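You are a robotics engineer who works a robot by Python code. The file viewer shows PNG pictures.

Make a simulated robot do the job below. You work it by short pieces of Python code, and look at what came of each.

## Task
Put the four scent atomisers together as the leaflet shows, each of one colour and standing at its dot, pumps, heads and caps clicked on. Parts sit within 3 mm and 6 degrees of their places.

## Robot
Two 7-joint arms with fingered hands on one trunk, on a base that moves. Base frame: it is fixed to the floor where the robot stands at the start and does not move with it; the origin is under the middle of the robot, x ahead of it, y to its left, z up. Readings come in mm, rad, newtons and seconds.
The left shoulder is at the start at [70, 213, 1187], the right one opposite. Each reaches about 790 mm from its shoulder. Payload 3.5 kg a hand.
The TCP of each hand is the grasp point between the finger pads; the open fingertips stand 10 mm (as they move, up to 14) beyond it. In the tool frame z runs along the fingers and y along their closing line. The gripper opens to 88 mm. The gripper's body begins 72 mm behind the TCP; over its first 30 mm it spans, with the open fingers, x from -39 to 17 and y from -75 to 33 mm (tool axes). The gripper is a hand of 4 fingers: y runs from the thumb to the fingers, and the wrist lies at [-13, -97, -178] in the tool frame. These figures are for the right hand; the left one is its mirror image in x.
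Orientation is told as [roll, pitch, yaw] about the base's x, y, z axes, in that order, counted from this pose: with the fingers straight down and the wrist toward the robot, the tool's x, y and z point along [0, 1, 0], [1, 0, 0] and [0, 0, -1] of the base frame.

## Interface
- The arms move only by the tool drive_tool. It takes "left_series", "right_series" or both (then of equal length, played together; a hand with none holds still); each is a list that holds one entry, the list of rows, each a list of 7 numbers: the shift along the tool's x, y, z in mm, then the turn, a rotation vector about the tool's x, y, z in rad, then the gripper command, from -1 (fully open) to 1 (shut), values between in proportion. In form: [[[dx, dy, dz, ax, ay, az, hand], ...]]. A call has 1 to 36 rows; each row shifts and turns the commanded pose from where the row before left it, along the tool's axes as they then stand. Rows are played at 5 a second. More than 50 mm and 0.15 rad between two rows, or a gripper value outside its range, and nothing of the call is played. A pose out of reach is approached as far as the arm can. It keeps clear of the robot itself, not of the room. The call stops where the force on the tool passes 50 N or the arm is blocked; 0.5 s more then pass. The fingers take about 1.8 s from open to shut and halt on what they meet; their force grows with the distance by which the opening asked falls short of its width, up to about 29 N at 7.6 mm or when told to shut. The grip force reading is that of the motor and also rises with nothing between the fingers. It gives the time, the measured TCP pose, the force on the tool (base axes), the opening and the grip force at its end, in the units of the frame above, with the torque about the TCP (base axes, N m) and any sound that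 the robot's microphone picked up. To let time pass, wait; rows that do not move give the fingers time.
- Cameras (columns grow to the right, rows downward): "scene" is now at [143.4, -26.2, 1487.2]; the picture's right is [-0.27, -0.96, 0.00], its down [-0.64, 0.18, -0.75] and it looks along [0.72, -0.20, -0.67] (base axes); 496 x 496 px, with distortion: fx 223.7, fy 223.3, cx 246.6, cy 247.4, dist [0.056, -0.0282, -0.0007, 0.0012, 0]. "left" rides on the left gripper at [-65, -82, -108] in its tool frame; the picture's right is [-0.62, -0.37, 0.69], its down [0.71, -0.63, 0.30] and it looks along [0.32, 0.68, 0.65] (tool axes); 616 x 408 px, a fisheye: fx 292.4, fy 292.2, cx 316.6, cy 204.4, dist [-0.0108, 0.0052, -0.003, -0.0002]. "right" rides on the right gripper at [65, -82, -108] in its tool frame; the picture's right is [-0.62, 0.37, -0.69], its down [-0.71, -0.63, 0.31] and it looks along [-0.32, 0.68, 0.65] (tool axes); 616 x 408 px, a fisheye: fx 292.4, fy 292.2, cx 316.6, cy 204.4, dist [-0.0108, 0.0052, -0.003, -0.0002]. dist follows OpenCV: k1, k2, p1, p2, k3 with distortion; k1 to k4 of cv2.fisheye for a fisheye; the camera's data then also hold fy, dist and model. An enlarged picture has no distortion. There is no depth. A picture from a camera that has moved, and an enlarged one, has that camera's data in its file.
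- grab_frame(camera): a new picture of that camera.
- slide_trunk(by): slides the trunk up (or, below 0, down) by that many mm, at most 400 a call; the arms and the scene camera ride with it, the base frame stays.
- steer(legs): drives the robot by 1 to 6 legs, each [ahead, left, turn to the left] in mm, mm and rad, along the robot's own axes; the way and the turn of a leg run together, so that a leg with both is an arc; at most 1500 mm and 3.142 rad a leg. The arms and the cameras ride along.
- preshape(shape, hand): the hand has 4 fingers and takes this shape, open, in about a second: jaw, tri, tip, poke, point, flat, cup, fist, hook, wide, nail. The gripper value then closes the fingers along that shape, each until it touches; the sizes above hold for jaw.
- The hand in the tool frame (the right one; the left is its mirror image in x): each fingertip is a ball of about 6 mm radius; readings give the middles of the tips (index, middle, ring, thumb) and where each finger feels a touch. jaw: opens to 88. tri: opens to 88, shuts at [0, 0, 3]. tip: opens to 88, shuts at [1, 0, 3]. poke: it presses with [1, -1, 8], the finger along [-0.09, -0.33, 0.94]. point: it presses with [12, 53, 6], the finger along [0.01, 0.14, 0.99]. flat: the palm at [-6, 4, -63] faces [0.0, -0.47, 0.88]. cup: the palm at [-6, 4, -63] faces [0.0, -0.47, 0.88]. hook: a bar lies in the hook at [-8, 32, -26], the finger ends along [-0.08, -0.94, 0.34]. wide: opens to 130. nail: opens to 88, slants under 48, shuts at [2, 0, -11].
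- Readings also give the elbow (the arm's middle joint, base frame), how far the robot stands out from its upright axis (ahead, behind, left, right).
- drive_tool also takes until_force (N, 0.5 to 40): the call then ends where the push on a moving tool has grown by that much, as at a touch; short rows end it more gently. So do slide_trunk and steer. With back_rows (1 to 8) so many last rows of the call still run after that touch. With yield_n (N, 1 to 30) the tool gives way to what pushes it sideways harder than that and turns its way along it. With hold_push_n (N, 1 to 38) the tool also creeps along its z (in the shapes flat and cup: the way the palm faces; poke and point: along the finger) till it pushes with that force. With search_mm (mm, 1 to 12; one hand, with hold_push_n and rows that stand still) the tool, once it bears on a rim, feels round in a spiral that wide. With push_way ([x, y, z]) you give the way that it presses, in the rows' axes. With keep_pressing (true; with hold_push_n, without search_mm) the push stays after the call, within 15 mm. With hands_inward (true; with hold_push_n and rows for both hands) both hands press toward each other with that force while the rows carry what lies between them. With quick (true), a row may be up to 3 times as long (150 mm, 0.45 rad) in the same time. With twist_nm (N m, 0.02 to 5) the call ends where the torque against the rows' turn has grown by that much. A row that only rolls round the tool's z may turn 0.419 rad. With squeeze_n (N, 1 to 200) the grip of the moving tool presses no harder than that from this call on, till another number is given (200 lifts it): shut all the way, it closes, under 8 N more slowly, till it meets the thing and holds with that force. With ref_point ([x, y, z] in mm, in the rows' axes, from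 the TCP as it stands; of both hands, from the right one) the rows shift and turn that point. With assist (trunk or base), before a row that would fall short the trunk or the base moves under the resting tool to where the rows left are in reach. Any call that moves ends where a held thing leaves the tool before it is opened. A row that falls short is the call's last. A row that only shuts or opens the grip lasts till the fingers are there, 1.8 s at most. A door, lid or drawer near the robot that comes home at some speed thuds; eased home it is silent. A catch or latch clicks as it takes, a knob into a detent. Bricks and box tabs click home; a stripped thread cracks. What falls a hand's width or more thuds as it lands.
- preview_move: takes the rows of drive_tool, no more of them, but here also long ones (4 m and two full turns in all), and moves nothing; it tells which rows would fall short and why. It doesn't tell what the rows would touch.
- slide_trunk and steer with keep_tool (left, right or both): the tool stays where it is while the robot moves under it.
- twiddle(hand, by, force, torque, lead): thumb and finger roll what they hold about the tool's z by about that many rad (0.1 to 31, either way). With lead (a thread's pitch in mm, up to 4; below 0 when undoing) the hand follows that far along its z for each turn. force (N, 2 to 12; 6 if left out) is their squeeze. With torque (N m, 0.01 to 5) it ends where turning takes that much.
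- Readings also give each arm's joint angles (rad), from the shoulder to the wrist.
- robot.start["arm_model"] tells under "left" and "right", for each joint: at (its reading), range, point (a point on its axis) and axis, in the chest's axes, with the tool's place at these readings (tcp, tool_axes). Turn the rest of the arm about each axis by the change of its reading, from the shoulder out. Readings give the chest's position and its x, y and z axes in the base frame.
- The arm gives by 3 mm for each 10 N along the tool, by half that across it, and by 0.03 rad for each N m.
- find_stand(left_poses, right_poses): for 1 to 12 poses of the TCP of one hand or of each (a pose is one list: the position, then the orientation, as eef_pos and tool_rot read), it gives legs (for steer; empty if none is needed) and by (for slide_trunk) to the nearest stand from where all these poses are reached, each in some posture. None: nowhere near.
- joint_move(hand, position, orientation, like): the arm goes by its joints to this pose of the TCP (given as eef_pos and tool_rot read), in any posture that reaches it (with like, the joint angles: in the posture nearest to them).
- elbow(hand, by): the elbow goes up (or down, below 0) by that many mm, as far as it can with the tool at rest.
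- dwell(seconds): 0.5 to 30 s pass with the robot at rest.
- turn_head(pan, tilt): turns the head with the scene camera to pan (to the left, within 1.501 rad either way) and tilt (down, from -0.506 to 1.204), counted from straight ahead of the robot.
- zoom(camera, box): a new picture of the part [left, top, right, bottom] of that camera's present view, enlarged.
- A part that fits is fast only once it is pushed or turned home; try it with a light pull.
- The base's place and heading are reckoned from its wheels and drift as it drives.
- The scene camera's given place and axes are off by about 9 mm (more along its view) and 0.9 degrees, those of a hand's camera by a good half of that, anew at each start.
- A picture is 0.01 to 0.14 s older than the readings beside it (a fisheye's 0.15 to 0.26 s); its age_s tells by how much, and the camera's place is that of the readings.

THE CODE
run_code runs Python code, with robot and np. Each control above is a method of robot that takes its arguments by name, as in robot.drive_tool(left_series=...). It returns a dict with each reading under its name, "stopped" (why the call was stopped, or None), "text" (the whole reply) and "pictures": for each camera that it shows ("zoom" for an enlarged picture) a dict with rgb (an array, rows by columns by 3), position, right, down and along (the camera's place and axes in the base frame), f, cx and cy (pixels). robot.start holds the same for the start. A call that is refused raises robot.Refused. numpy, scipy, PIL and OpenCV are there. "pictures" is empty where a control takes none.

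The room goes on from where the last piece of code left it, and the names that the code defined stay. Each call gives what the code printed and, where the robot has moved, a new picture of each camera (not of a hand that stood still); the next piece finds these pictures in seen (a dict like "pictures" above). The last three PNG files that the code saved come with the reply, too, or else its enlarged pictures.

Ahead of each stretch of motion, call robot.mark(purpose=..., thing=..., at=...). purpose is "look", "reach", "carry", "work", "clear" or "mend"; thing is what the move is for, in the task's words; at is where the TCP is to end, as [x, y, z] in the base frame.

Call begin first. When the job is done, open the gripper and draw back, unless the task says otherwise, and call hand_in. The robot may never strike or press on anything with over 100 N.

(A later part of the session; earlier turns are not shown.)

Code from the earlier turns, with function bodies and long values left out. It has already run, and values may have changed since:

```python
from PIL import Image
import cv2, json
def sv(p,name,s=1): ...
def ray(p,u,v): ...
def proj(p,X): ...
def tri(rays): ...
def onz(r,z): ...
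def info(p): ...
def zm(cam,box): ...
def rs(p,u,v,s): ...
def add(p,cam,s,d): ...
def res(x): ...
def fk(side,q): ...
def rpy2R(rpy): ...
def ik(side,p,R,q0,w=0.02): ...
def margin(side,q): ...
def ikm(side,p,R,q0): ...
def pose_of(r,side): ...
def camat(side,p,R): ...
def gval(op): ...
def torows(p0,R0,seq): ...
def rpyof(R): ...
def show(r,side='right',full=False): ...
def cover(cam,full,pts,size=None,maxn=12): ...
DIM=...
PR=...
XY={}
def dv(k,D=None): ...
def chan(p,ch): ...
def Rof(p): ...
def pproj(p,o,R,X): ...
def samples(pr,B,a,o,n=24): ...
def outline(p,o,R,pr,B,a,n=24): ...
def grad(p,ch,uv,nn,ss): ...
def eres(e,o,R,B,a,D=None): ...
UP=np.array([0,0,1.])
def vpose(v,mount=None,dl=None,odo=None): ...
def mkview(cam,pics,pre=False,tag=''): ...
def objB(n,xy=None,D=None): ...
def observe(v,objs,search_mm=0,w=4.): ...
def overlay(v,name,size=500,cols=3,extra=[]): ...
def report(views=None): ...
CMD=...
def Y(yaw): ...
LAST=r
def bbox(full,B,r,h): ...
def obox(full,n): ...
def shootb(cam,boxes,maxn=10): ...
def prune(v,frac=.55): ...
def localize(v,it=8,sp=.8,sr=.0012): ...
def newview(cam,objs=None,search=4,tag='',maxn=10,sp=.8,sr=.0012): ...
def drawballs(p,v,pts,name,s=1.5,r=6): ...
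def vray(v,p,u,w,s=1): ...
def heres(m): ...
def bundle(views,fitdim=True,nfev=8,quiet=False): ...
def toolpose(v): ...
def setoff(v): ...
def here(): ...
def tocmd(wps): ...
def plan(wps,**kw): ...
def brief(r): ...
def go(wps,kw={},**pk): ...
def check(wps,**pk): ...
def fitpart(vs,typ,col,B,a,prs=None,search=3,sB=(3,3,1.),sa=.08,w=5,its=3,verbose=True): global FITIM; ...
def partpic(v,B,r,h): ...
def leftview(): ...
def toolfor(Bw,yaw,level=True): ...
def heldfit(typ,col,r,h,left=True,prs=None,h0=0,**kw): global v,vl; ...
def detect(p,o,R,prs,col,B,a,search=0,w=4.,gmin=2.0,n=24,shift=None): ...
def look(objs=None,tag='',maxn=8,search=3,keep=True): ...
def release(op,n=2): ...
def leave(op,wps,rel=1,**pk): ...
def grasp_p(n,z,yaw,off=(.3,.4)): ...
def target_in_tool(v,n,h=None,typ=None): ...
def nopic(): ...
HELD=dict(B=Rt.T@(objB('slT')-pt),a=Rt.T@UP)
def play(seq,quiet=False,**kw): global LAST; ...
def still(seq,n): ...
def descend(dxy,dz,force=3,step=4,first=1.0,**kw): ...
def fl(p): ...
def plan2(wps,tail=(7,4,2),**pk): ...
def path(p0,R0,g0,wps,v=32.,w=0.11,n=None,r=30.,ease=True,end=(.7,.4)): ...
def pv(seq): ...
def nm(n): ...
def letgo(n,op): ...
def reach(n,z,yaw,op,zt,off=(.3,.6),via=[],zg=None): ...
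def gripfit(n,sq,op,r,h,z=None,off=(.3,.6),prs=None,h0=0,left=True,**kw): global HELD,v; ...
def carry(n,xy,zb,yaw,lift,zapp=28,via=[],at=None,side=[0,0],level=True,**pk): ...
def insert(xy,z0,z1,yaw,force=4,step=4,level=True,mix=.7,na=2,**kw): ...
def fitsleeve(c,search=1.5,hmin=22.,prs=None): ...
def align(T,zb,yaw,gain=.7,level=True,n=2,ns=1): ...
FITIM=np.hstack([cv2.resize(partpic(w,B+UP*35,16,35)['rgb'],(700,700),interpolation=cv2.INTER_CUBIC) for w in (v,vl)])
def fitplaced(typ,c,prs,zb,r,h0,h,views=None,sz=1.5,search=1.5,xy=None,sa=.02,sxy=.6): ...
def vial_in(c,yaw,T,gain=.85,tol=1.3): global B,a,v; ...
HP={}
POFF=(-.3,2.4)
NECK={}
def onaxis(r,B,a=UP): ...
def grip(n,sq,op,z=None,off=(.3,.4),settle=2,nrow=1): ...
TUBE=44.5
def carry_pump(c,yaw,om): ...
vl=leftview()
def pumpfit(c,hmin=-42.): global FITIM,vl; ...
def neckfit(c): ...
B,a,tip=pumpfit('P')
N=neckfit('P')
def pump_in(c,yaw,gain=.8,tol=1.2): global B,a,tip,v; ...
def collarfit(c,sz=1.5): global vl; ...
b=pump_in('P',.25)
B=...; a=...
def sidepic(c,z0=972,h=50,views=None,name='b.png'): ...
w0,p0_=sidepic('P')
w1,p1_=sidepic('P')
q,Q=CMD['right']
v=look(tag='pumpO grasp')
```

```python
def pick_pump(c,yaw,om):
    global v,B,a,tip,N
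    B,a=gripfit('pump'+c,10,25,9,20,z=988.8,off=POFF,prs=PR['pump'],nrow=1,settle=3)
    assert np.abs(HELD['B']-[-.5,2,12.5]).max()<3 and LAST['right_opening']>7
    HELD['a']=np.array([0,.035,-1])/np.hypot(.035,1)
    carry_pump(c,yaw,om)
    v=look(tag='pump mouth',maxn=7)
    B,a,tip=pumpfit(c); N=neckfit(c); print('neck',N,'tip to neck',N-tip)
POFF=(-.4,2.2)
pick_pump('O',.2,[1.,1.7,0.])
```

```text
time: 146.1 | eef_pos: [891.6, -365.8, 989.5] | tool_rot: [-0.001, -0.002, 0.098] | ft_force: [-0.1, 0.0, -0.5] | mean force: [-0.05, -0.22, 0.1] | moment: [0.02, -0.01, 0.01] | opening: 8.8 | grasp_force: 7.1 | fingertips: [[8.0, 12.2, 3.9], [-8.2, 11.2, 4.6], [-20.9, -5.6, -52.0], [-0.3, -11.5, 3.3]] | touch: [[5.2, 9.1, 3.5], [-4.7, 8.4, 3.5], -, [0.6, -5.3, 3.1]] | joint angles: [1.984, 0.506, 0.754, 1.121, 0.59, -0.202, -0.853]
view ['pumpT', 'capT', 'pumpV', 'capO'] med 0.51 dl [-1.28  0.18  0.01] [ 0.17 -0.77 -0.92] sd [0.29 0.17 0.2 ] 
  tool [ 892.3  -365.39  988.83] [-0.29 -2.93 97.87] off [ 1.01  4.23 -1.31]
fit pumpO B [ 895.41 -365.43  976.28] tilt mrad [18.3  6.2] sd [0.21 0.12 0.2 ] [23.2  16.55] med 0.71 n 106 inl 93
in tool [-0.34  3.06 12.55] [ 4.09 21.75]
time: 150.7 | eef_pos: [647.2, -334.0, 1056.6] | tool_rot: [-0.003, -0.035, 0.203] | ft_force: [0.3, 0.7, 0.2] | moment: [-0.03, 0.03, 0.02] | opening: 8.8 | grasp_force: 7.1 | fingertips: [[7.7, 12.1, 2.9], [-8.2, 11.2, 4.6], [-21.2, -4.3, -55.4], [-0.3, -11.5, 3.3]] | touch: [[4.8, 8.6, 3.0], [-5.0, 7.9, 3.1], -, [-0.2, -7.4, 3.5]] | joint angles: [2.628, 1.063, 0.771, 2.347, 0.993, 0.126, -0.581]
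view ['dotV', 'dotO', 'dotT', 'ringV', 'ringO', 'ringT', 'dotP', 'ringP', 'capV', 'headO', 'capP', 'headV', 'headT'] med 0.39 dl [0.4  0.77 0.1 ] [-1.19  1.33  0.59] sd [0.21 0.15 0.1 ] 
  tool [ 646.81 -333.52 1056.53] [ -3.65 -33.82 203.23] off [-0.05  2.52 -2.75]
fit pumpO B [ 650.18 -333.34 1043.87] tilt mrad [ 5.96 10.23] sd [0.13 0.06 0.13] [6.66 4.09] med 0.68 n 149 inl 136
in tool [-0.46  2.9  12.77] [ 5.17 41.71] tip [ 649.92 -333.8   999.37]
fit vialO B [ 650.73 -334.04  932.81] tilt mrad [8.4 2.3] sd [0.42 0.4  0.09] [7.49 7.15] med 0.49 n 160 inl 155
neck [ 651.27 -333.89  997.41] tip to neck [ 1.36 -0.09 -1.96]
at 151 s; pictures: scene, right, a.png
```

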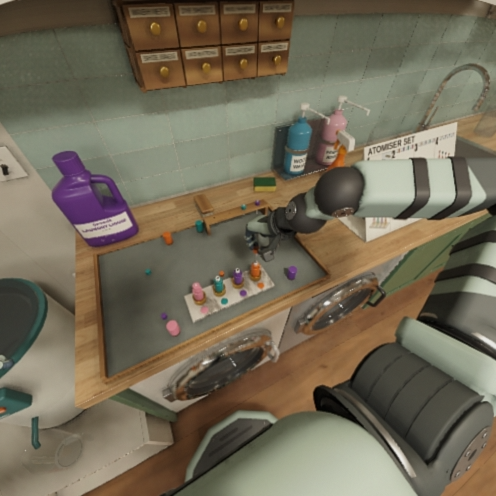

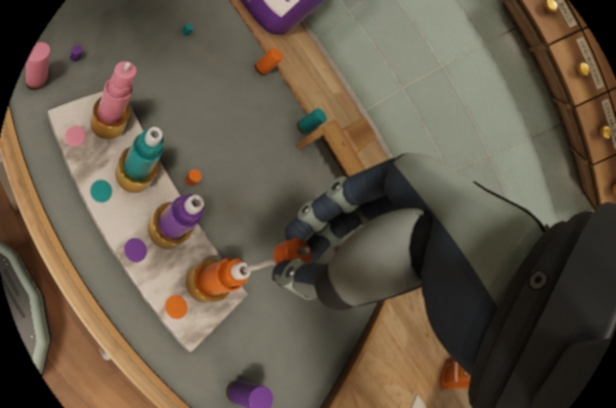

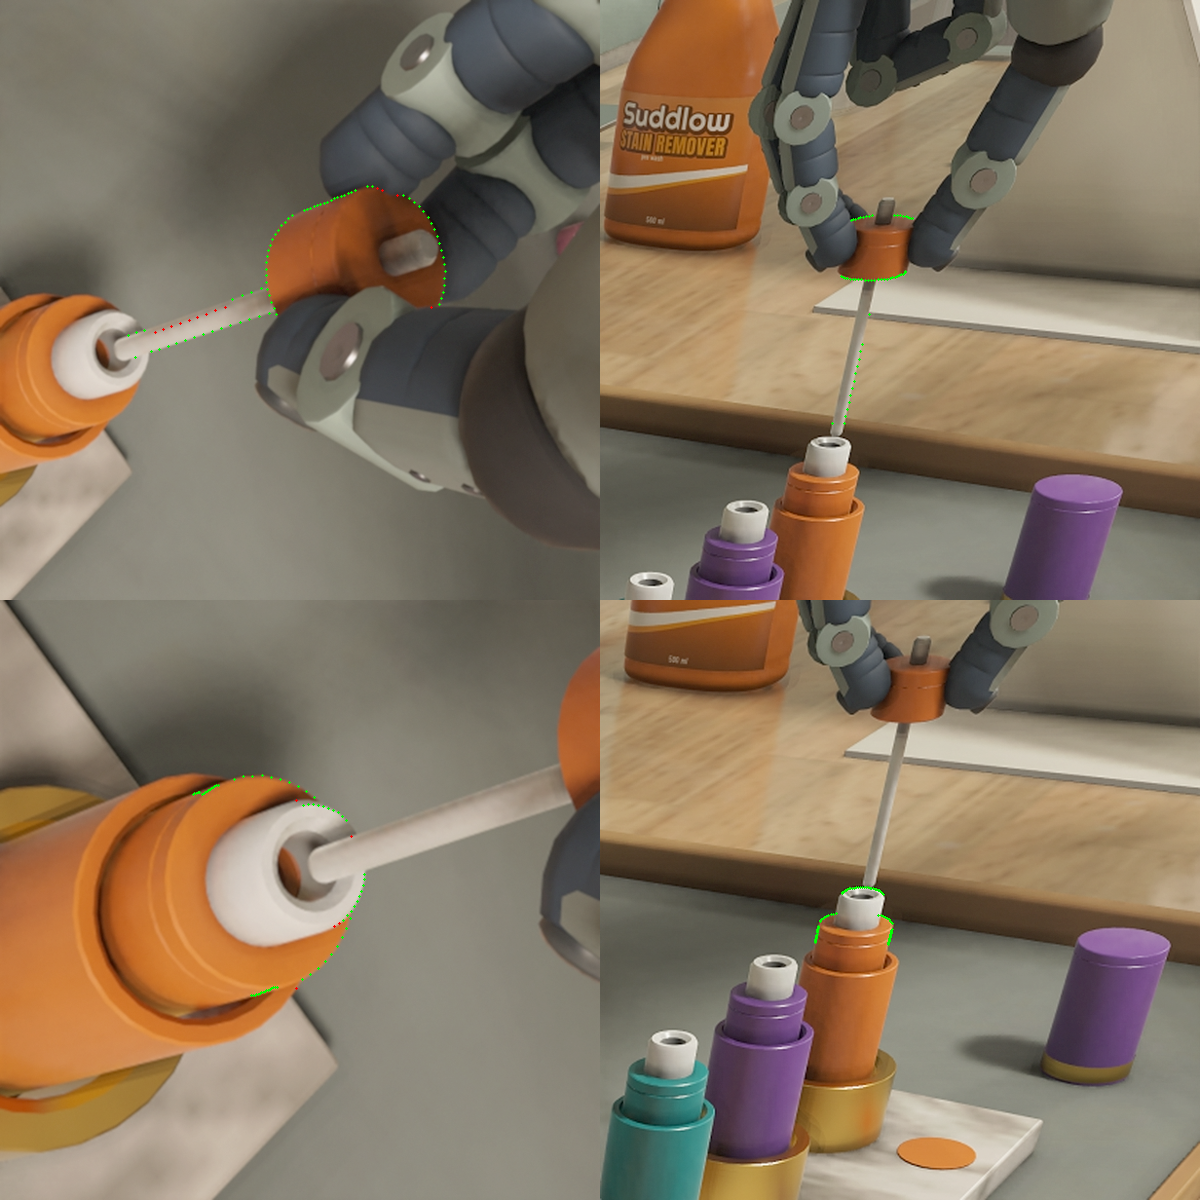

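```python
def pump_in(c,yaw,gain=.8,tol=1.5):
    global v,B,a,tip
    N=NECK[c]
    for k in range(3):
        e=N-tip
        if np.hypot(*e[:2])<tol and np.hypot(*a[:2])<.03: break
        align(N,N[2]+TUBE+3,yaw,gain=gain if k==0 else .6)
        v=look(tag='pump mouth2',maxn=6,keep=False); B,a,tip=pumpfit(c); print('tip to neck',N-tip,'collar to neck',(N-B)[:2])
    else: return False
    e=N-(tip+B)/2
    robot.mark(purpose='work',thing=nm('pump'+c),at=fl(here()[0]-UP*(B[2]-990)))
    r=descend(e[:2]*.6+[-.1,0],B[2]-990+4,force=6,step=5,first=.7)
    v=look(tag='pump in',maxn=6); pt,Rt=toolpose(v); b=pt+Rt@HELD['B']; print('collar by hand',b); return b
b=pump_in('O',.2)
if b is not False: B,a=collarfit('O')
```

```text
time: 153.8 | eef_pos: [648.6, -333.5, 1000.9] | tool_rot: [-0.004, -0.036, 0.203] | ft_force: [0.0, -0.1, 5.0] | moment: [0.02, 0.0, -0.01] | opening: 8.8 | grasp_force: 10.0 | fingertips: [[7.7, 12.1, 2.9], [-8.1, 10.5, 4.0], [-21.2, -4.3, -55.4], [-0.3, -11.5, 3.3]] | touch: [[5.3, 8.1, 3.1], [-5.1, 7.6, 3.2], -, [-0.7, -7.1, 3.5]] | joint angles: [2.449, 1.086, 0.728, 2.354, 0.883, 0.318, -0.654] | heard: snap
view ['dotV', 'dotO', 'dotT', 'ringV', 'ringO', 'ringT'] med 0.40 dl [-0.37  0.79  0.56] [-0.16 -0.63 -0.09] sd [0.45 0.41 0.23] 
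  tool [ 648.45 -333.57 1001.56] [ -1.94 -38.29 202.66] off [0.95 2.65 0.15]
collar by hand [ 651.87 -333.37  988.91]
fit pumpO B [ 651.89 -333.44  989.95] tilt mrad [ 62.71 -12.28] sd [0.19 0.1  0.15] [10.35  7.75] med 1.25 n 165 inl 124
at 154 s; pictures: scene, right, a.png
```

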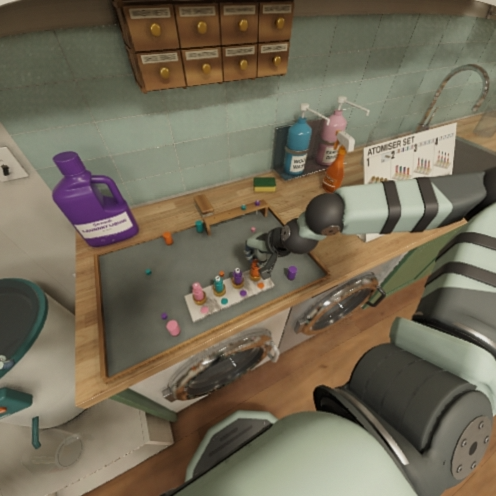

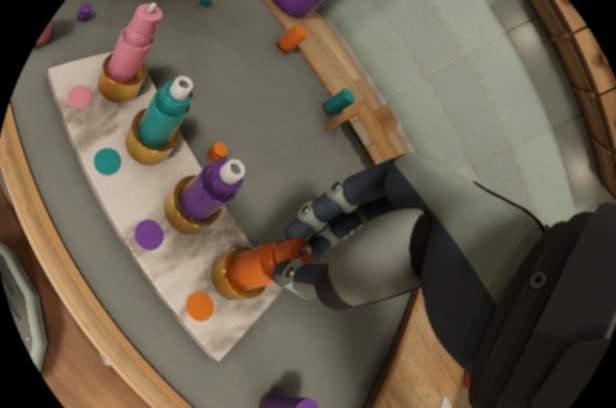

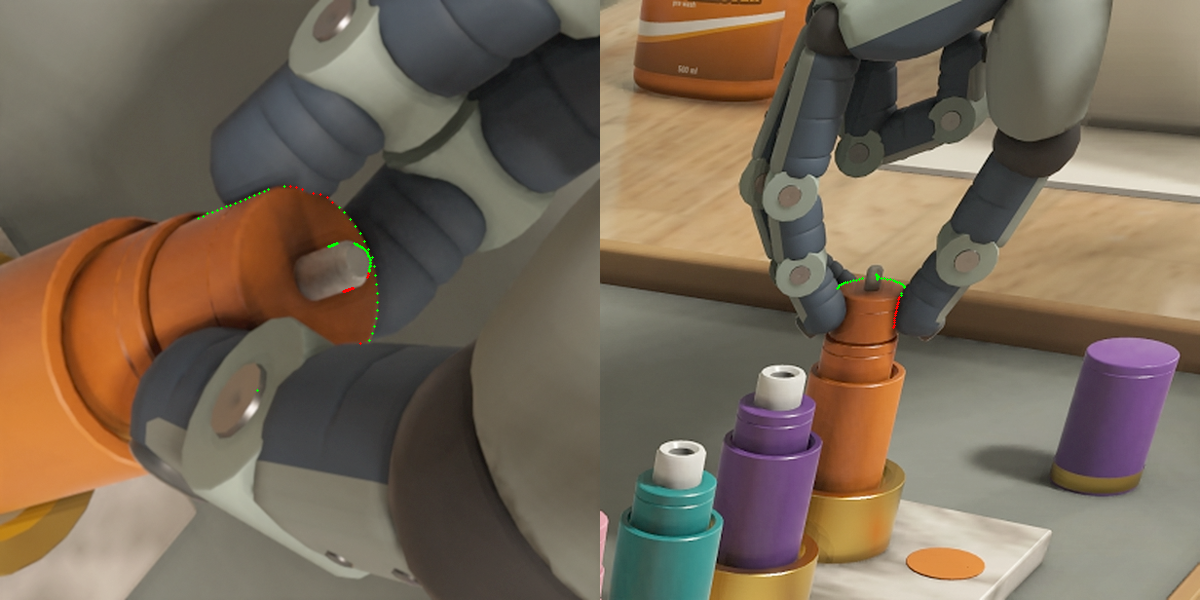

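```python
def pulltest(n,up=6.,z0=968,h=50):
    c=n[-1]; w0,p0_=sidepic(c,z0,h)
    robot.mark(purpose='work',thing=nm(n),at=fl(here()[0]))
    q,Q=CMD['right']; r=play([(q+UP*up/2,Q,1.),(q+UP*up,Q,1.)])
    w1,p1_=sidepic(c,z0,h)
    def crop(w,p):
        o,R=vpose(w); C=np.r_[XY['ring'+c],z0+h/2]; uv,z=pproj(p,o,R,C[None]); s=p['f']/z[0]; k=750/((h+8)*s)
        M=np.array([[k,0,375-k*uv[0,0]],[0,k,375-k*uv[0,1]]]); return (255*(cv2.warpAffine(p['rgb'],M,(750,750),flags=cv2.INTER_CUBIC)/255.)**.75).astype(np.uint8)[:,125:625]
    Image.fromarray(np.hstack([crop(w0,p0_),crop(w1,p1_)])).save('a.png')
def setdown(dz=5.):
    q,Q=CMD['right']; return play([(q-UP*dz*.55,Q,1.),(q-UP*dz,Q,1.)],until_force=3)
pulltest('pumpO',7)
```

```text
time: 154.7 | eef_pos: [646.8, -333.3, 1006.6] | tool_rot: [-0.003, -0.034, 0.204] | ft_force: [0.0, -0.4, 0.3] | moment: [0.04, -0.03, -0.03] | opening: 9.0 | grasp_force: 9.7 | fingertips: [[7.4, 10.7, 2.8], [-6.7, 11.0, 2.7], [-21.2, -4.3, -55.4], [-1.9, -11.9, 2.9]] | touch: [[5.8, 8.4, 3.1], [-5.5, 8.3, 2.9], -, [-1.1, -6.6, 3.2]] | joint angles: [2.466, 1.087, 0.731, 2.358, 0.899, 0.3, -0.646]
at 155 s; pictures: scene, right, a.png
```

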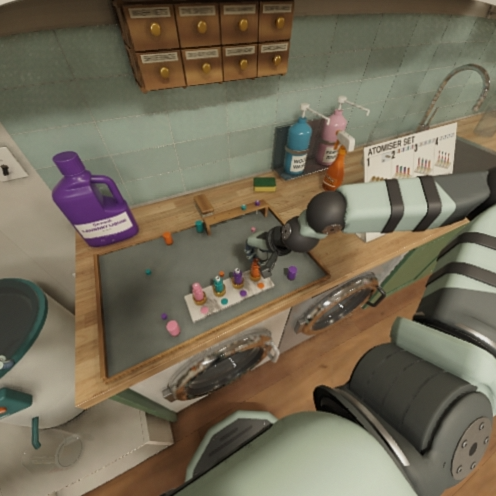

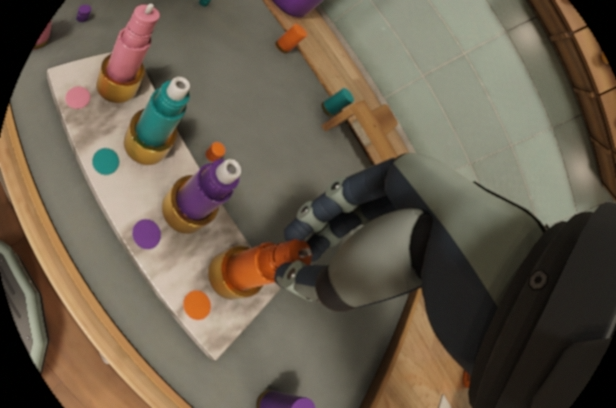

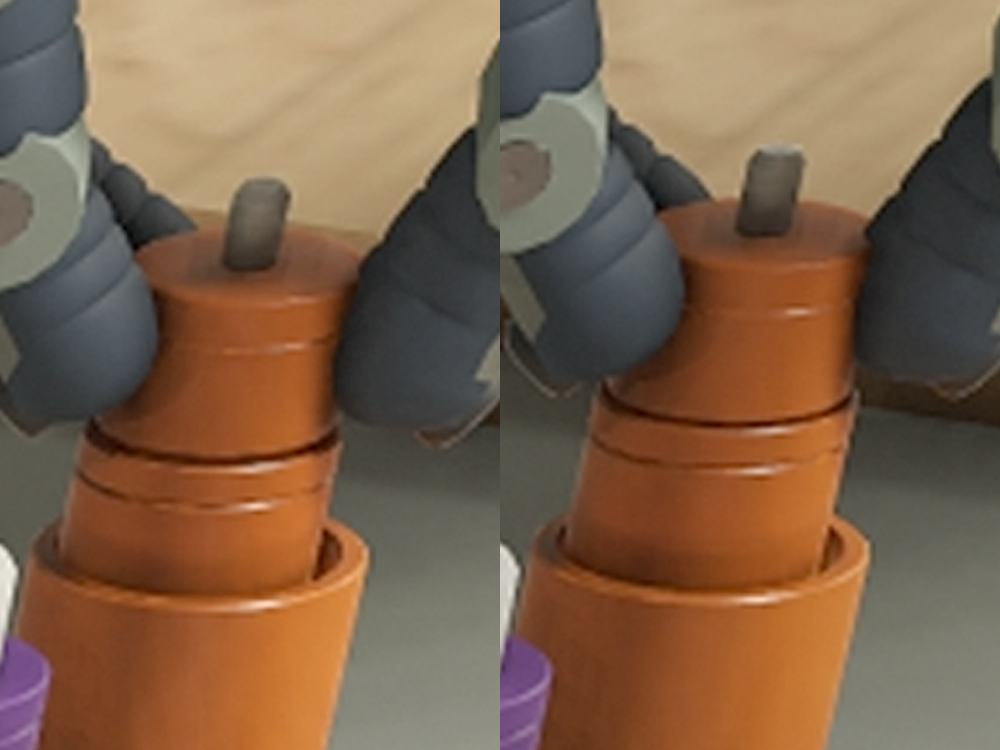

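```python
setdown(4.5); letgo('pumpO',27)
OM=np.array([1.2,3.8,-1.3])
reach('pumpT',992,.05,31,1040,off=POFF)
v=look(tag='pumpT grasp'); print('in tool',target_in_tool(v,'pumpT')); nopic()
```

```text
time: 155.6 | eef_pos: [647.4, -333.7, 1003.1] | tool_rot: [-0.004, -0.034, 0.205] | ft_force: [-0.8, 0.6, -0.1] | moment: [-0.04, -0.01, 0.0] | opening: 9.5 | grasp_force: 7.5 | fingertips: [[7.4, 10.7, 2.8], [-6.7, 11.0, 2.7], [-21.2, -4.3, -55.4], [0.8, -10.6, 3.7]] | touch: [[6.0, 8.0, 3.5], [-5.3, 8.1, 3.8], -, [0.3, -7.4, 3.1]] | joint angles: [2.457, 1.089, 0.726, 2.36, 0.892, 0.311, -0.651]
time: 160.5 | eef_pos: [889.1, -422.1, 991.6] | tool_rot: [-0.002, 0.003, 0.049] | ft_force: [0.1, -0.3, 0.1] | moment: [0.02, 0.01, 0.03] | opening: 31.0 | grasp_force: 0.1 | fingertips: [[7.3, 21.5, 2.0], [-7.0, 21.3, 3.6], [-20.8, -5.4, -47.1], [-1.0, -22.6, 2.3]] | joint angles: [1.984, 0.583, 0.735, 1.066, 0.592, -0.244, -0.918]
view ['pumpT', 'headP'] med 0.58 dl [ 0.67 -0.51  0.08] [-0.87  1.4   0.15] sd [0.48 0.43 0.19] 
  tool [ 890.07 -422.02  992.66] [-2.61  2.96 47.7 ] off [ 0.47  2.57 -0.64]
in tool [ 0.8   2.99 -0.01]
at 161 s; pictures: scene, right, a.png
```

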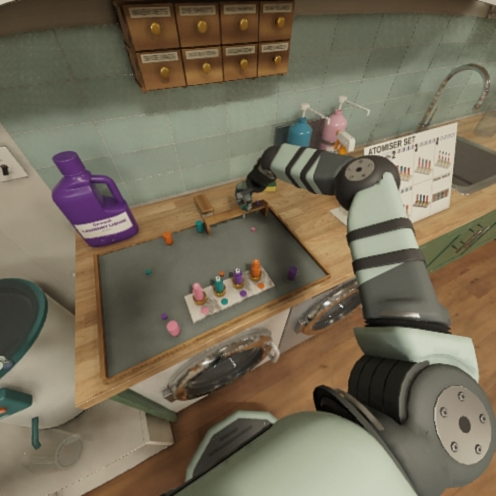

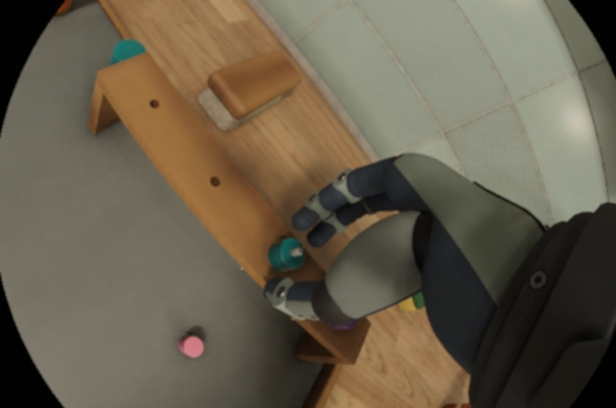

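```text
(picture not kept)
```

```python
HP['P_r']=(v,partpic(v,objB('headP'),8,12))
def pick_pump(c,yaw,om):
    global v,B,a,tip,N,HELD
    grip('pump'+c,10,25,z=988.8,off=POFF,nrow=1,settle=3)
    HELD=dict(B=np.array([-.5,2.3,12.5]),a=np.array([0,.035,-1])/np.hypot(.035,1))
    assert 7<LAST['right_opening']<15 and LAST['right_grasp_force']>4
    carry_pump(c,yaw,om)
    v=look(tag='pump mouth',maxn=7)
    B,a,tip=pumpfit(c); N=neckfit(c); print('neck',N,'tip to neck',N-tip)
pick_pump('T',.25,[0,2.2,-1.])
```

```text
time: 162.8 | eef_pos: [889.3, -420.5, 987.6] | tool_rot: [-0.002, 0.004, 0.049] | ft_force: [0.6, -0.1, 0.9] | mean force: [0.7, 0.06, 0.44] | moment: [0.0, 0.02, 0.02] | opening: 9.3 | grasp_force: 8.9 | fingertips: [[7.4, 10.4, 3.1], [-8.2, 8.5, 3.1], [-20.6, -4.9, -52.4], [1.1, -11.8, 3.2]] | touch: [[6.1, 6.6, 3.0], [-4.6, 6.5, 3.4], -, [0.8, -8.3, 2.2]] | joint angles: [1.974, 0.579, 0.735, 1.061, 0.585, -0.243, -0.916]
time: 167.6 | eef_pos: [650.8, -222.7, 1058.0] | tool_rot: [0.003, -0.031, 0.25] | ft_force: [0.2, 0.1, 0.9] | moment: [0.0, 0.04, -0.03] | opening: 8.1 | grasp_force: 8.4 | fingertips: [[7.1, 10.3, 4.1], [-6.9, 9.4, 4.5], [-22.1, -2.4, -55.4], [1.1, -11.8, 3.2]] | touch: [[6.5, 7.3, 2.4], [-5.3, 6.3, 3.6], -, [0.9, -7.6, 3.1]] | joint angles: [2.463, 0.66, 0.974, 2.334, 0.949, 0.171, -0.215]
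view ['dotP', 'dotT', 'ringP', 'ringT', 'dotV', 'capP', 'ringV', 'dotO', 'headV', 'ringO', 'headO', 'headT'] med 0.36 dl [-1.52  0.04 -0.18] [0.07 0.47 1.16] sd [0.15 0.19 0.1 ] 
  tool [ 649.35 -222.41 1057.5 ] [  4.28 -33.42 250.2 ] off [-0.53  3.11 -2.84]
fit pumpT B [ 650.77 -221.11 1045.69] tilt mrad [ -7.71 -13.69] sd [0.09 0.05 0.09] [4.94 3.7 ] med 0.65 n 182 inl 174
in tool [ 0.85  1.3  11.86] [-7.07 22.55] tip [ 651.11 -220.5  1001.2 ]
fit vialT B [ 652.78 -222.74  932.86] tilt mrad [-1.45 -6.76] sd [0.43 0.43 0.09] [7.8  7.58] med 0.44 n 162 inl 144
neck [ 652.68 -223.17  997.46] tip to neck [ 1.58 -2.67 -3.74]
at 168 s; pictures: scene, right, a.png
```

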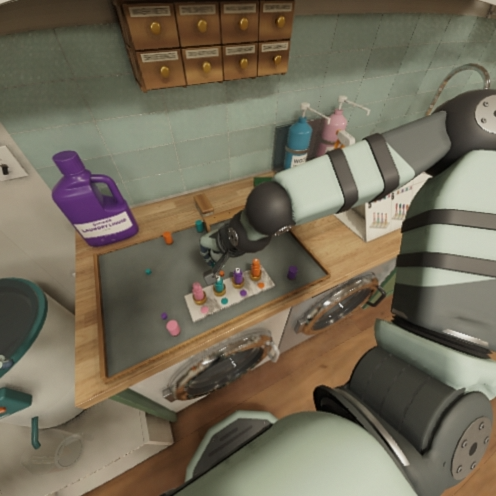

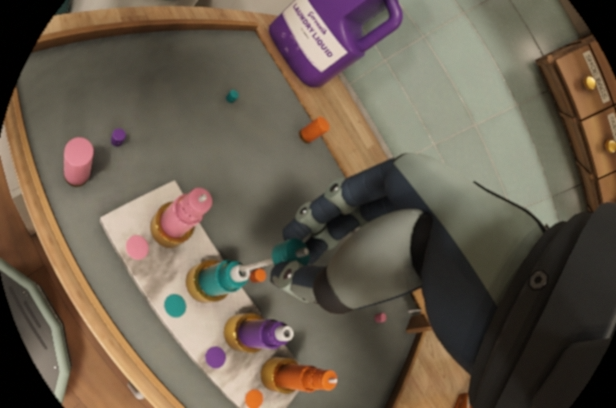

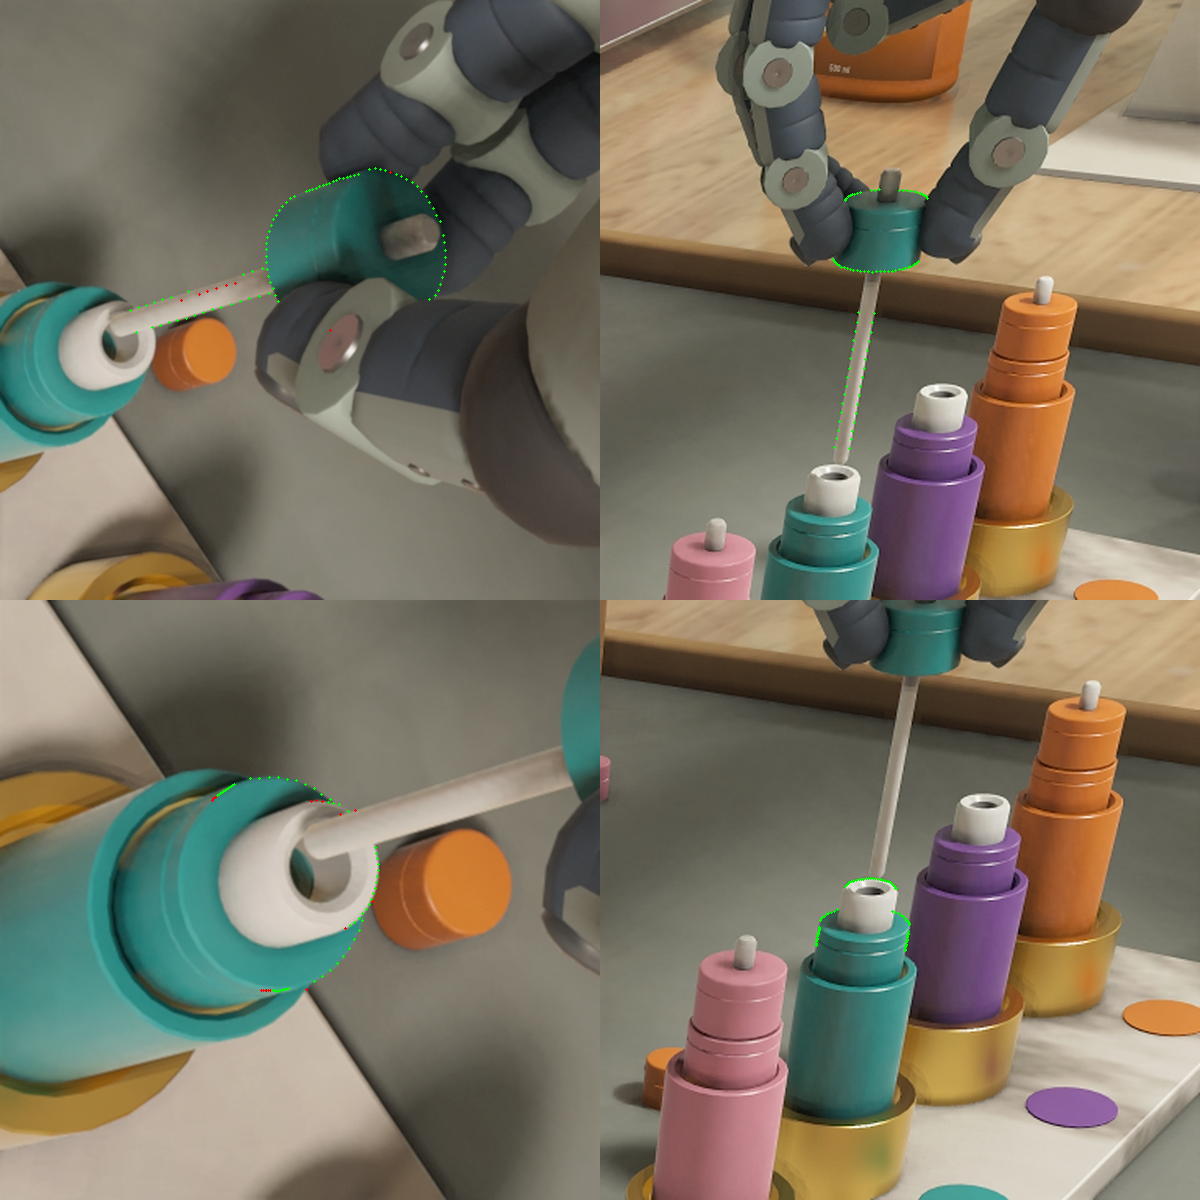

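```python
b=pump_in('T',.25,gain=.75)
if b is not False and 'snap' in LAST['text']: pulltest('pumpT',7)
```

```text
time: 168.3 | eef_pos: [651.0, -223.4, 1057.4] | tool_rot: [-0.008, -0.02, 0.253] | ft_force: [-0.1, -0.3, 0.2] | moment: [0.0, 0.0, 0.01] | opening: 8.1 | grasp_force: 8.9 | fingertips: [[7.1, 10.3, 4.1], [-6.9, 9.4, 4.5], [-22.1, -2.4, -55.4], [1.1, -11.8, 3.2]] | touch: [[5.5, 7.3, 3.7], [-4.7, 6.1, 4.2], -, [0.3, -8.0, 3.0]] | joint angles: [2.463, 0.653, 0.97, 2.325, 0.956, 0.159, -0.222]
view ['dotP', 'dotT', 'ringP', 'ringT', 'dotV', 'capP', 'ringV', 'dotO', 'headV', 'ringO'] med 0.36 dl [ 0.46 -0.44 -0.27] [ 5.69 -3.46  0.42] sd [0.37 0.22 0.14] 
  tool [ 651.35 -223.66 1056.76] [ -3.59 -26.65 250.29] off [-0.06  3.24 -2.87]
fit pumpT B [ 652.58 -222.44 1044.98] tilt mrad [ 2.73 -8.37] sd [0.09 0.05 0.09] [4.95 3.46] med 0.56 n 181 inl 173
in tool [ 0.92  1.18 11.81] [-12.37  27.21] tip [ 652.46 -222.07 1000.48]
tip to neck [ 0.23 -1.11 -3.02] collar to neck [ 0.11 -0.73]
time: 171.8 | eef_pos: [652.0, -225.0, 1000.9] | tool_rot: [-0.006, -0.027, 0.25] | ft_force: [-0.3, 0.8, 2.1] | moment: [0.0, -0.01, -0.02] | opening: 8.6 | grasp_force: 9.9 | fingertips: [[6.6, 11.4, 3.2], [-7.8, 7.2, 3.9], [-22.1, -2.4, -55.4], [1.3, -11.1, 2.2]] | touch: [[5.9, 7.6, 2.8], [-5.0, 5.1, 4.2], -, [0.8, -8.1, 1.5]] | joint angles: [2.321, 0.632, 0.89, 2.34, 0.883, 0.361, -0.243] | heard: snap | stopped in row 13 (right hand): the force on the tool changed by as much as was asked; the commanded pose now lies on the row's line, as far along as the tool got
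view ['dotP', 'dotT', 'ringP', 'ringT', 'dotV', 'capP', 'ringV', 'headV'] med 0.40 dl [ 0.39 -0.65 -0.01] [ 1.31 -0.8  -0.78] sd [0.28 0.21 0.13] 
  tool [ 652.16 -225.56 1001.13] [ -6.42 -29.38 248.82] off [0.76 1.89 0.23]
collar by hand [ 653.43 -224.37  989.35]
time: 172.7 | eef_pos: [651.3, -226.0, 1007.5] | tool_rot: [-0.013, -0.021, 0.251] | ft_force: [0.9, -0.1, 0.2] | moment: [-0.02, 0.01, -0.02] | opening: 9.8 | grasp_force: 6.7 | fingertips: [[7.4, 10.4, 2.9], [-6.7, 9.3, 4.5], [-22.1, -2.4, -55.4], [0.2, -12.6, 3.1]] | touch: [[5.2, 6.7, 2.6], [-4.4, 5.8, 3.0], -, [0.8, -7.9, 2.8]] | joint angles: [2.344, 0.627, 0.897, 2.344, 0.897, 0.333, -0.232]
at 173 s; pictures: scene, right, a.png
```

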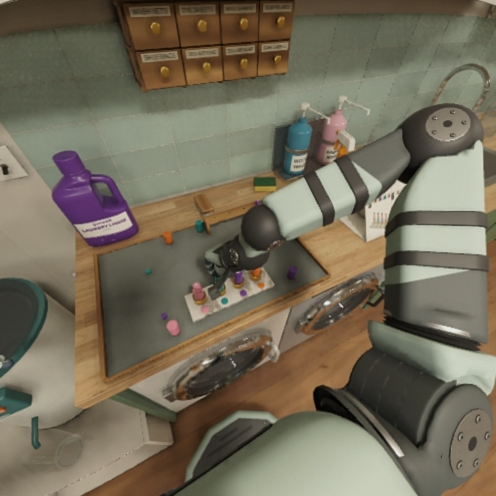

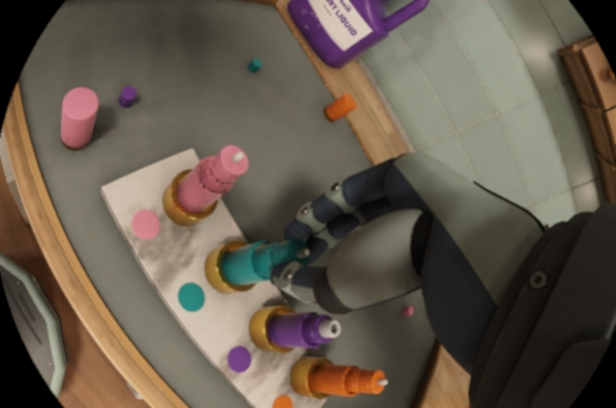

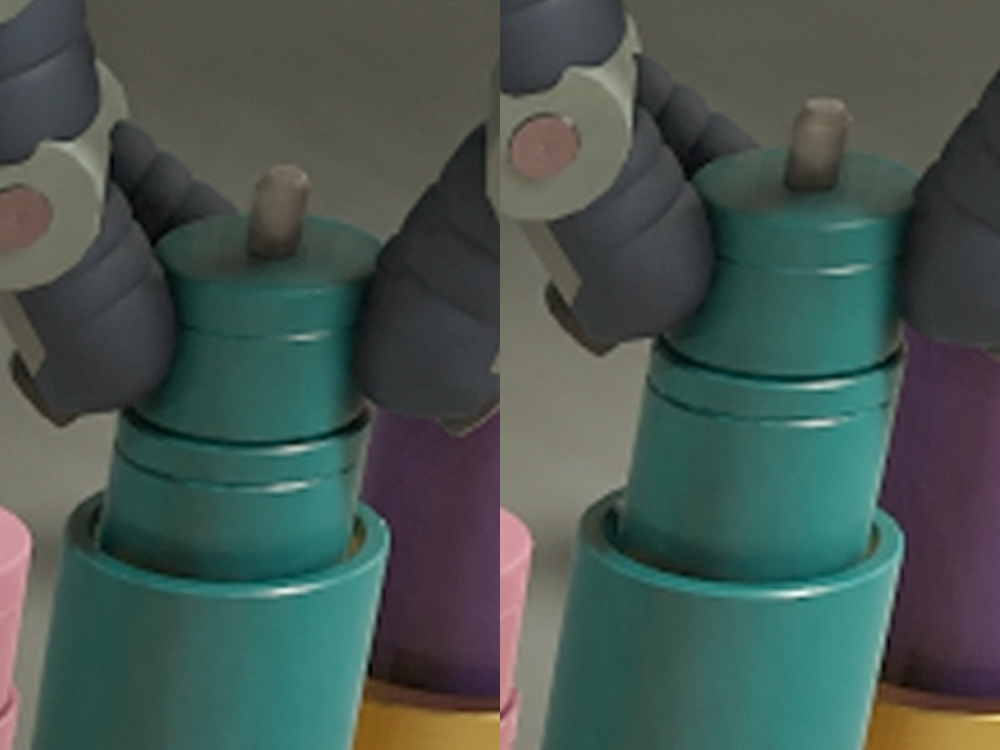

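```python
setdown(6); letgo('pumpT',27)
OM=np.array([1.,3.,-1.])
reach('pumpV',992,.0,31,1040,off=POFF)
v=look(tag='pumpV grasp'); print('in tool',target_in_tool(v,'pumpV')); nopic()
```

```text
time: 173.6 | eef_pos: [651.6, -225.1, 1001.9] | tool_rot: [-0.013, -0.021, 0.249] | ft_force: [-0.5, 0.0, -0.6] | moment: [-0.01, -0.01, 0.01] | opening: 9.8 | grasp_force: 6.7 | fingertips: [[6.9, 10.5, 3.1], [-6.7, 9.3, 4.5], [-22.1, -2.4, -55.4], [0.4, -12.9, 1.6]] | touch: [[5.6, 7.1, 3.0], [-4.1, 6.3, 2.8], -, [1.6, -8.5, 3.2]] | joint angles: [2.327, 0.62, 0.89, 2.34, 0.888, 0.353, -0.234]
time: 179.3 | eef_pos: [889.2, -477.0, 992.1] | tool_rot: [-0.007, 0.005, 0.008] | ft_force: [-0.1, -0.1, 0.8] | moment: [0.02, 0.03, 0.0] | opening: 28.5 | grasp_force: 0.0 | fingertips: [[8.2, 21.6, 3.7], [-7.7, 21.3, 3.7], [-20.5, -6.4, -46.8], [-1.0, -22.0, 3.8]] | joint angles: [1.965, 0.618, 0.689, 0.942, 0.569, -0.337, -0.97]
view ['pumpV', 'headP'] med 0.74 dl [ 0.52  0.2  -1.68] [0.52 0.39 0.39] sd [0.45 0.45 0.15] 
  tool [ 889.5  -476.13  991.97] [-5.4   6.86  7.82] off [ 0.96  2.46 -1.03]
in tool [ 0.12  2.24 -0.02]
at 179 s; pictures: scene, right, a.png
```

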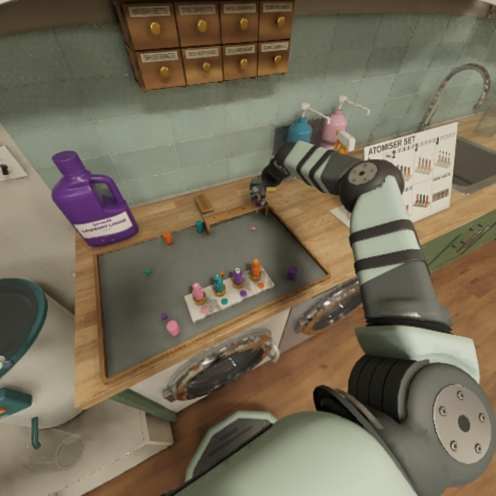

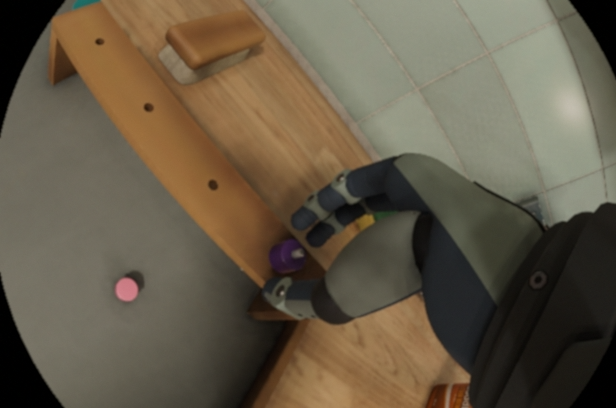

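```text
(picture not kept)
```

```python
HP['P_r2']=(v,partpic(v,objB('headP'),8,12))
pick_pump('V',.2,[.2,2.8,-2.])
```

```text
time: 181.4 | eef_pos: [889.9, -477.0, 989.6] | tool_rot: [-0.005, 0.007, 0.0] | ft_force: [1.2, -0.6, -0.6] | mean force: [0.52, -0.13, -0.2] | moment: [0.03, -0.04, 0.0] | opening: 10.4 | grasp_force: 9.8 | fingertips: [[8.3, 10.0, 3.9], [-7.1, 8.8, 2.9], [-21.0, -5.8, -51.9], [0.6, -12.3, 2.1]] | touch: [[6.1, 7.0, 3.1], [-3.6, 5.7, 4.8], -, [0.9, -8.8, 2.1]] | joint angles: [1.958, 0.616, 0.691, 0.942, 0.567, -0.33, -0.963]
time: 186.3 | eef_pos: [648.3, -281.0, 1060.6] | tool_rot: [-0.005, -0.031, 0.196] | ft_force: [-0.7, -1.2, 0.5] | moment: [-0.01, -0.01, 0.02] | opening: 9.2 | grasp_force: 10.1 | fingertips: [[8.3, 10.0, 3.9], [-6.7, 7.9, 3.0], [-20.6, -3.9, -53.8], [0.6, -12.3, 2.1]] | touch: [[5.8, 7.9, 2.4], [-4.5, 4.6, 4.0], -, [1.8, -8.9, 2.1]] | joint angles: [2.562, 0.843, 0.857, 2.365, 0.965, 0.15, -0.34]
view ['dotT', 'dotV', 'dotP', 'ringT', 'ringV', 'dotO', 'ringP', 'ringO', 'headO', 'capP', 'headV', 'headT'] med 0.37 dl [1.44 0.65 0.26] [-1.47 -0.51 -0.46] sd [0.15 0.18 0.1 ] 
  tool [ 649.1  -279.96 1060.72] [ -3.06 -33.61 194.08] off [ 0.36  1.56 -0.72]
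fit pumpV B [ 649.93 -278.24 1047.9 ] tilt mrad [19.8  12.83] sd [0.09 0.06 0.1 ] [5.13 3.96] med 0.49 n 160 inl 145
in tool [ 1.57  0.72 12.85] [ 5.71 55.49] tip [ 649.05 -278.81 1003.41]
fit vialV B [ 651.68 -278.51  932.89] tilt mrad [ 0.39 -3.88] sd [0.42 0.4  0.09] [7.4  7.16] med 0.41 n 158 inl 148
neck [ 651.71 -278.76  997.49] tip to neck [ 2.65  0.05 -5.92]
at 186 s; pictures: scene, right, a.png
```

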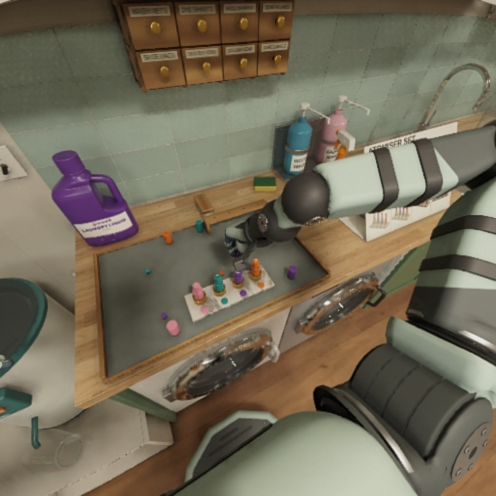

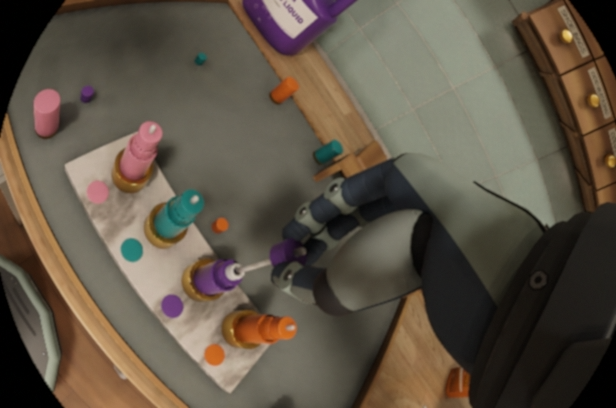

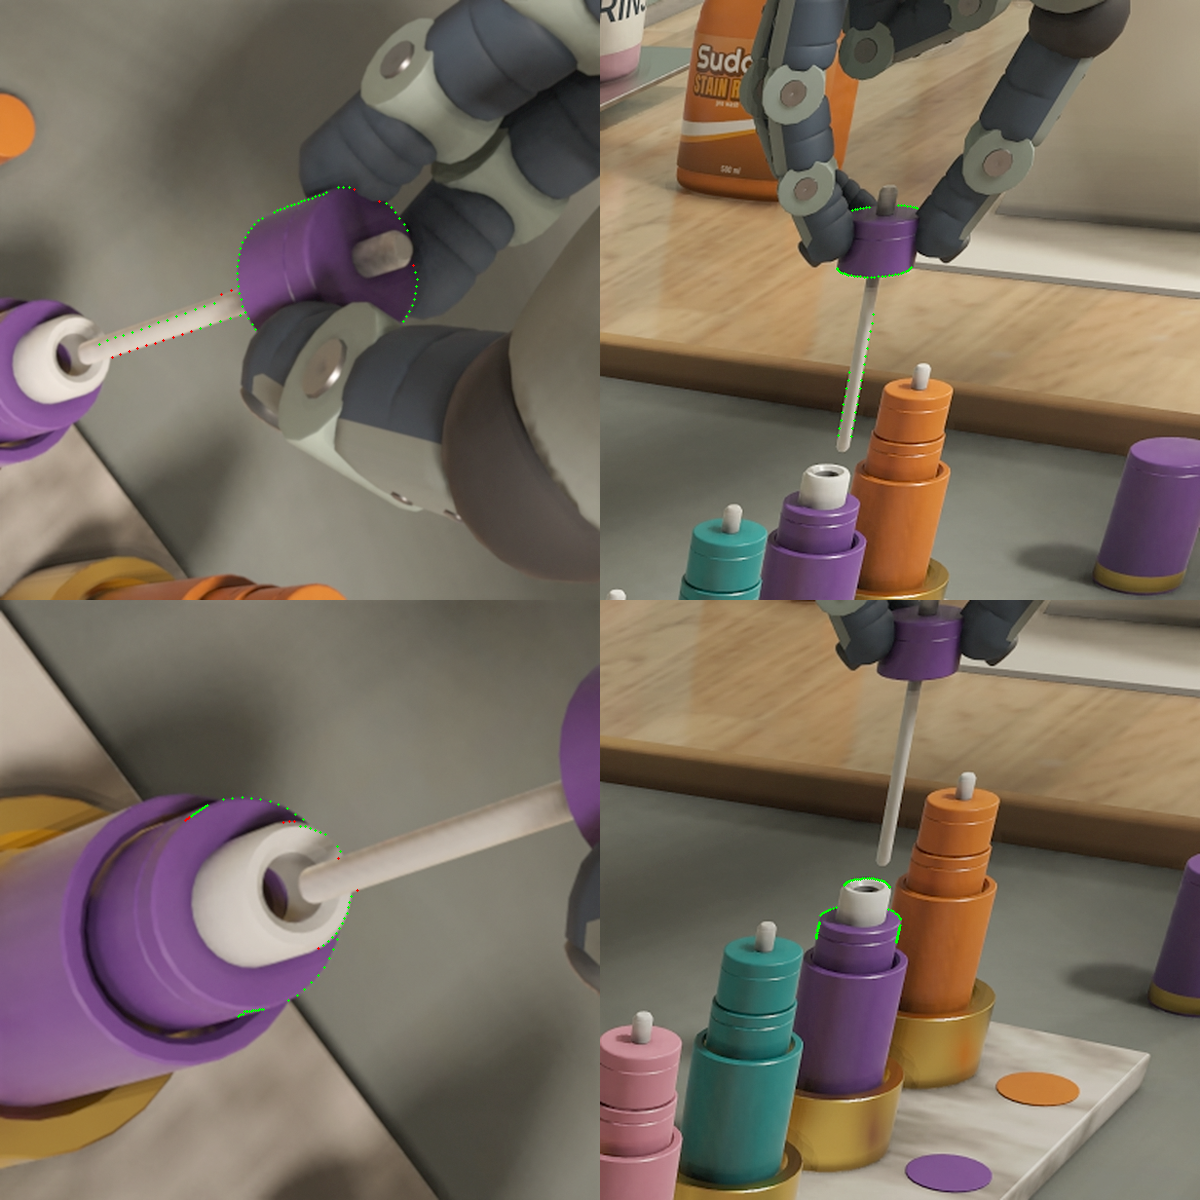

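```python
b=pump_in('V',.2,gain=.75)
if b is not False and 'snap' in LAST['text']: pulltest('pumpV',6)
```

```text
time: 187.1 | eef_pos: [648.6, -280.8, 1058.5] | tool_rot: [0.01, -0.055, 0.205] | ft_force: [0.0, 0.8, 0.4] | moment: [0.01, -0.03, 0.0] | opening: 9.2 | grasp_force: 10.4 | fingertips: [[8.3, 10.0, 3.9], [-6.7, 7.9, 3.0], [-20.6, -3.9, -53.8], [0.6, -12.3, 2.1]] | touch: [[5.6, 7.4, 3.3], [-4.0, 5.2, 4.0], -, [1.5, -8.6, 1.6]] | joint angles: [2.553, 0.869, 0.85, 2.374, 0.944, 0.182, -0.363]
view ['dotT', 'dotV', 'dotP', 'ringT', 'ringV', 'dotO', 'ringP', 'ringO', 'headO', 'capP', 'headV'] med 0.36 dl [-0.02  0.74  0.36] [-8.27 -1.74  1.99] sd [0.26 0.21 0.13] 
  tool [ 649.65 -280.52 1058.24] [  5.22 -55.31 203.79] off [-0.18  1.56 -0.25]
fit pumpV B [ 650.73 -278.52 1045.54] tilt mrad [ -3.45 -10.48] sd [0.1  0.06 0.1 ] [5.08 3.86] med 0.56 n 169 inl 155
in tool [ 1.68  0.76 12.77] [-4.34 49.79] tip [ 650.89 -278.05 1001.05]
tip to neck [ 0.82 -0.71 -3.55] collar to neck [ 0.97 -0.24]
time: 190.1 | eef_pos: [649.1, -279.9, 1003.7] | tool_rot: [0.003, -0.062, 0.203] | ft_force: [0.7, -1.3, 6.8] | moment: [-0.01, 0.0, -0.01] | opening: 9.3 | grasp_force: 9.7 | fingertips: [[8.3, 10.0, 3.9], [-6.7, 7.9, 3.0], [-20.6, -3.9, -53.8], [0.6, -12.3, 2.1]] | touch: [[5.9, 6.8, 3.4], [-4.4, 5.1, 6.4], -, [1.3, -8.1, 1.6]] | joint angles: [2.375, 0.86, 0.803, 2.393, 0.869, 0.403, -0.401] | heard: snap
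view ['dotT', 'dotV', 'dotP', 'ringT', 'ringV', 'dotO', 'ringO'] med 0.47 dl [ 0.1  -0.92 -0.01] [-1.84  0.17  1.71] sd [0.44 0.29 0.2 ] 
  tool [ 650.27 -279.86 1002.31] [  4.94 -64.38 201.18] off [-0.    2.51  3.37]
collar by hand [ 651.46 -277.84  989.63]
time: 190.8 | eef_pos: [650.2, -281.6, 1004.6] | tool_rot: [0.003, -0.06, 0.202] | ft_force: [-0.8, 0.0, -0.5] | moment: [-0.01, -0.01, -0.04] | opening: 9.1 | grasp_force: 9.9 | fingertips: [[8.3, 10.0, 3.9], [-6.7, 7.9, 3.0], [-20.6, -3.9, -53.8], [0.6, -12.3, 2.1]] | touch: [[6.4, 7.0, 2.5], [-4.4, 4.8, 4.7], -, [0.7, -7.4, 1.0]] | joint angles: [2.389, 0.867, 0.803, 2.395, 0.874, 0.387, -0.401]
at 191 s; pictures: scene, right, a.png
```

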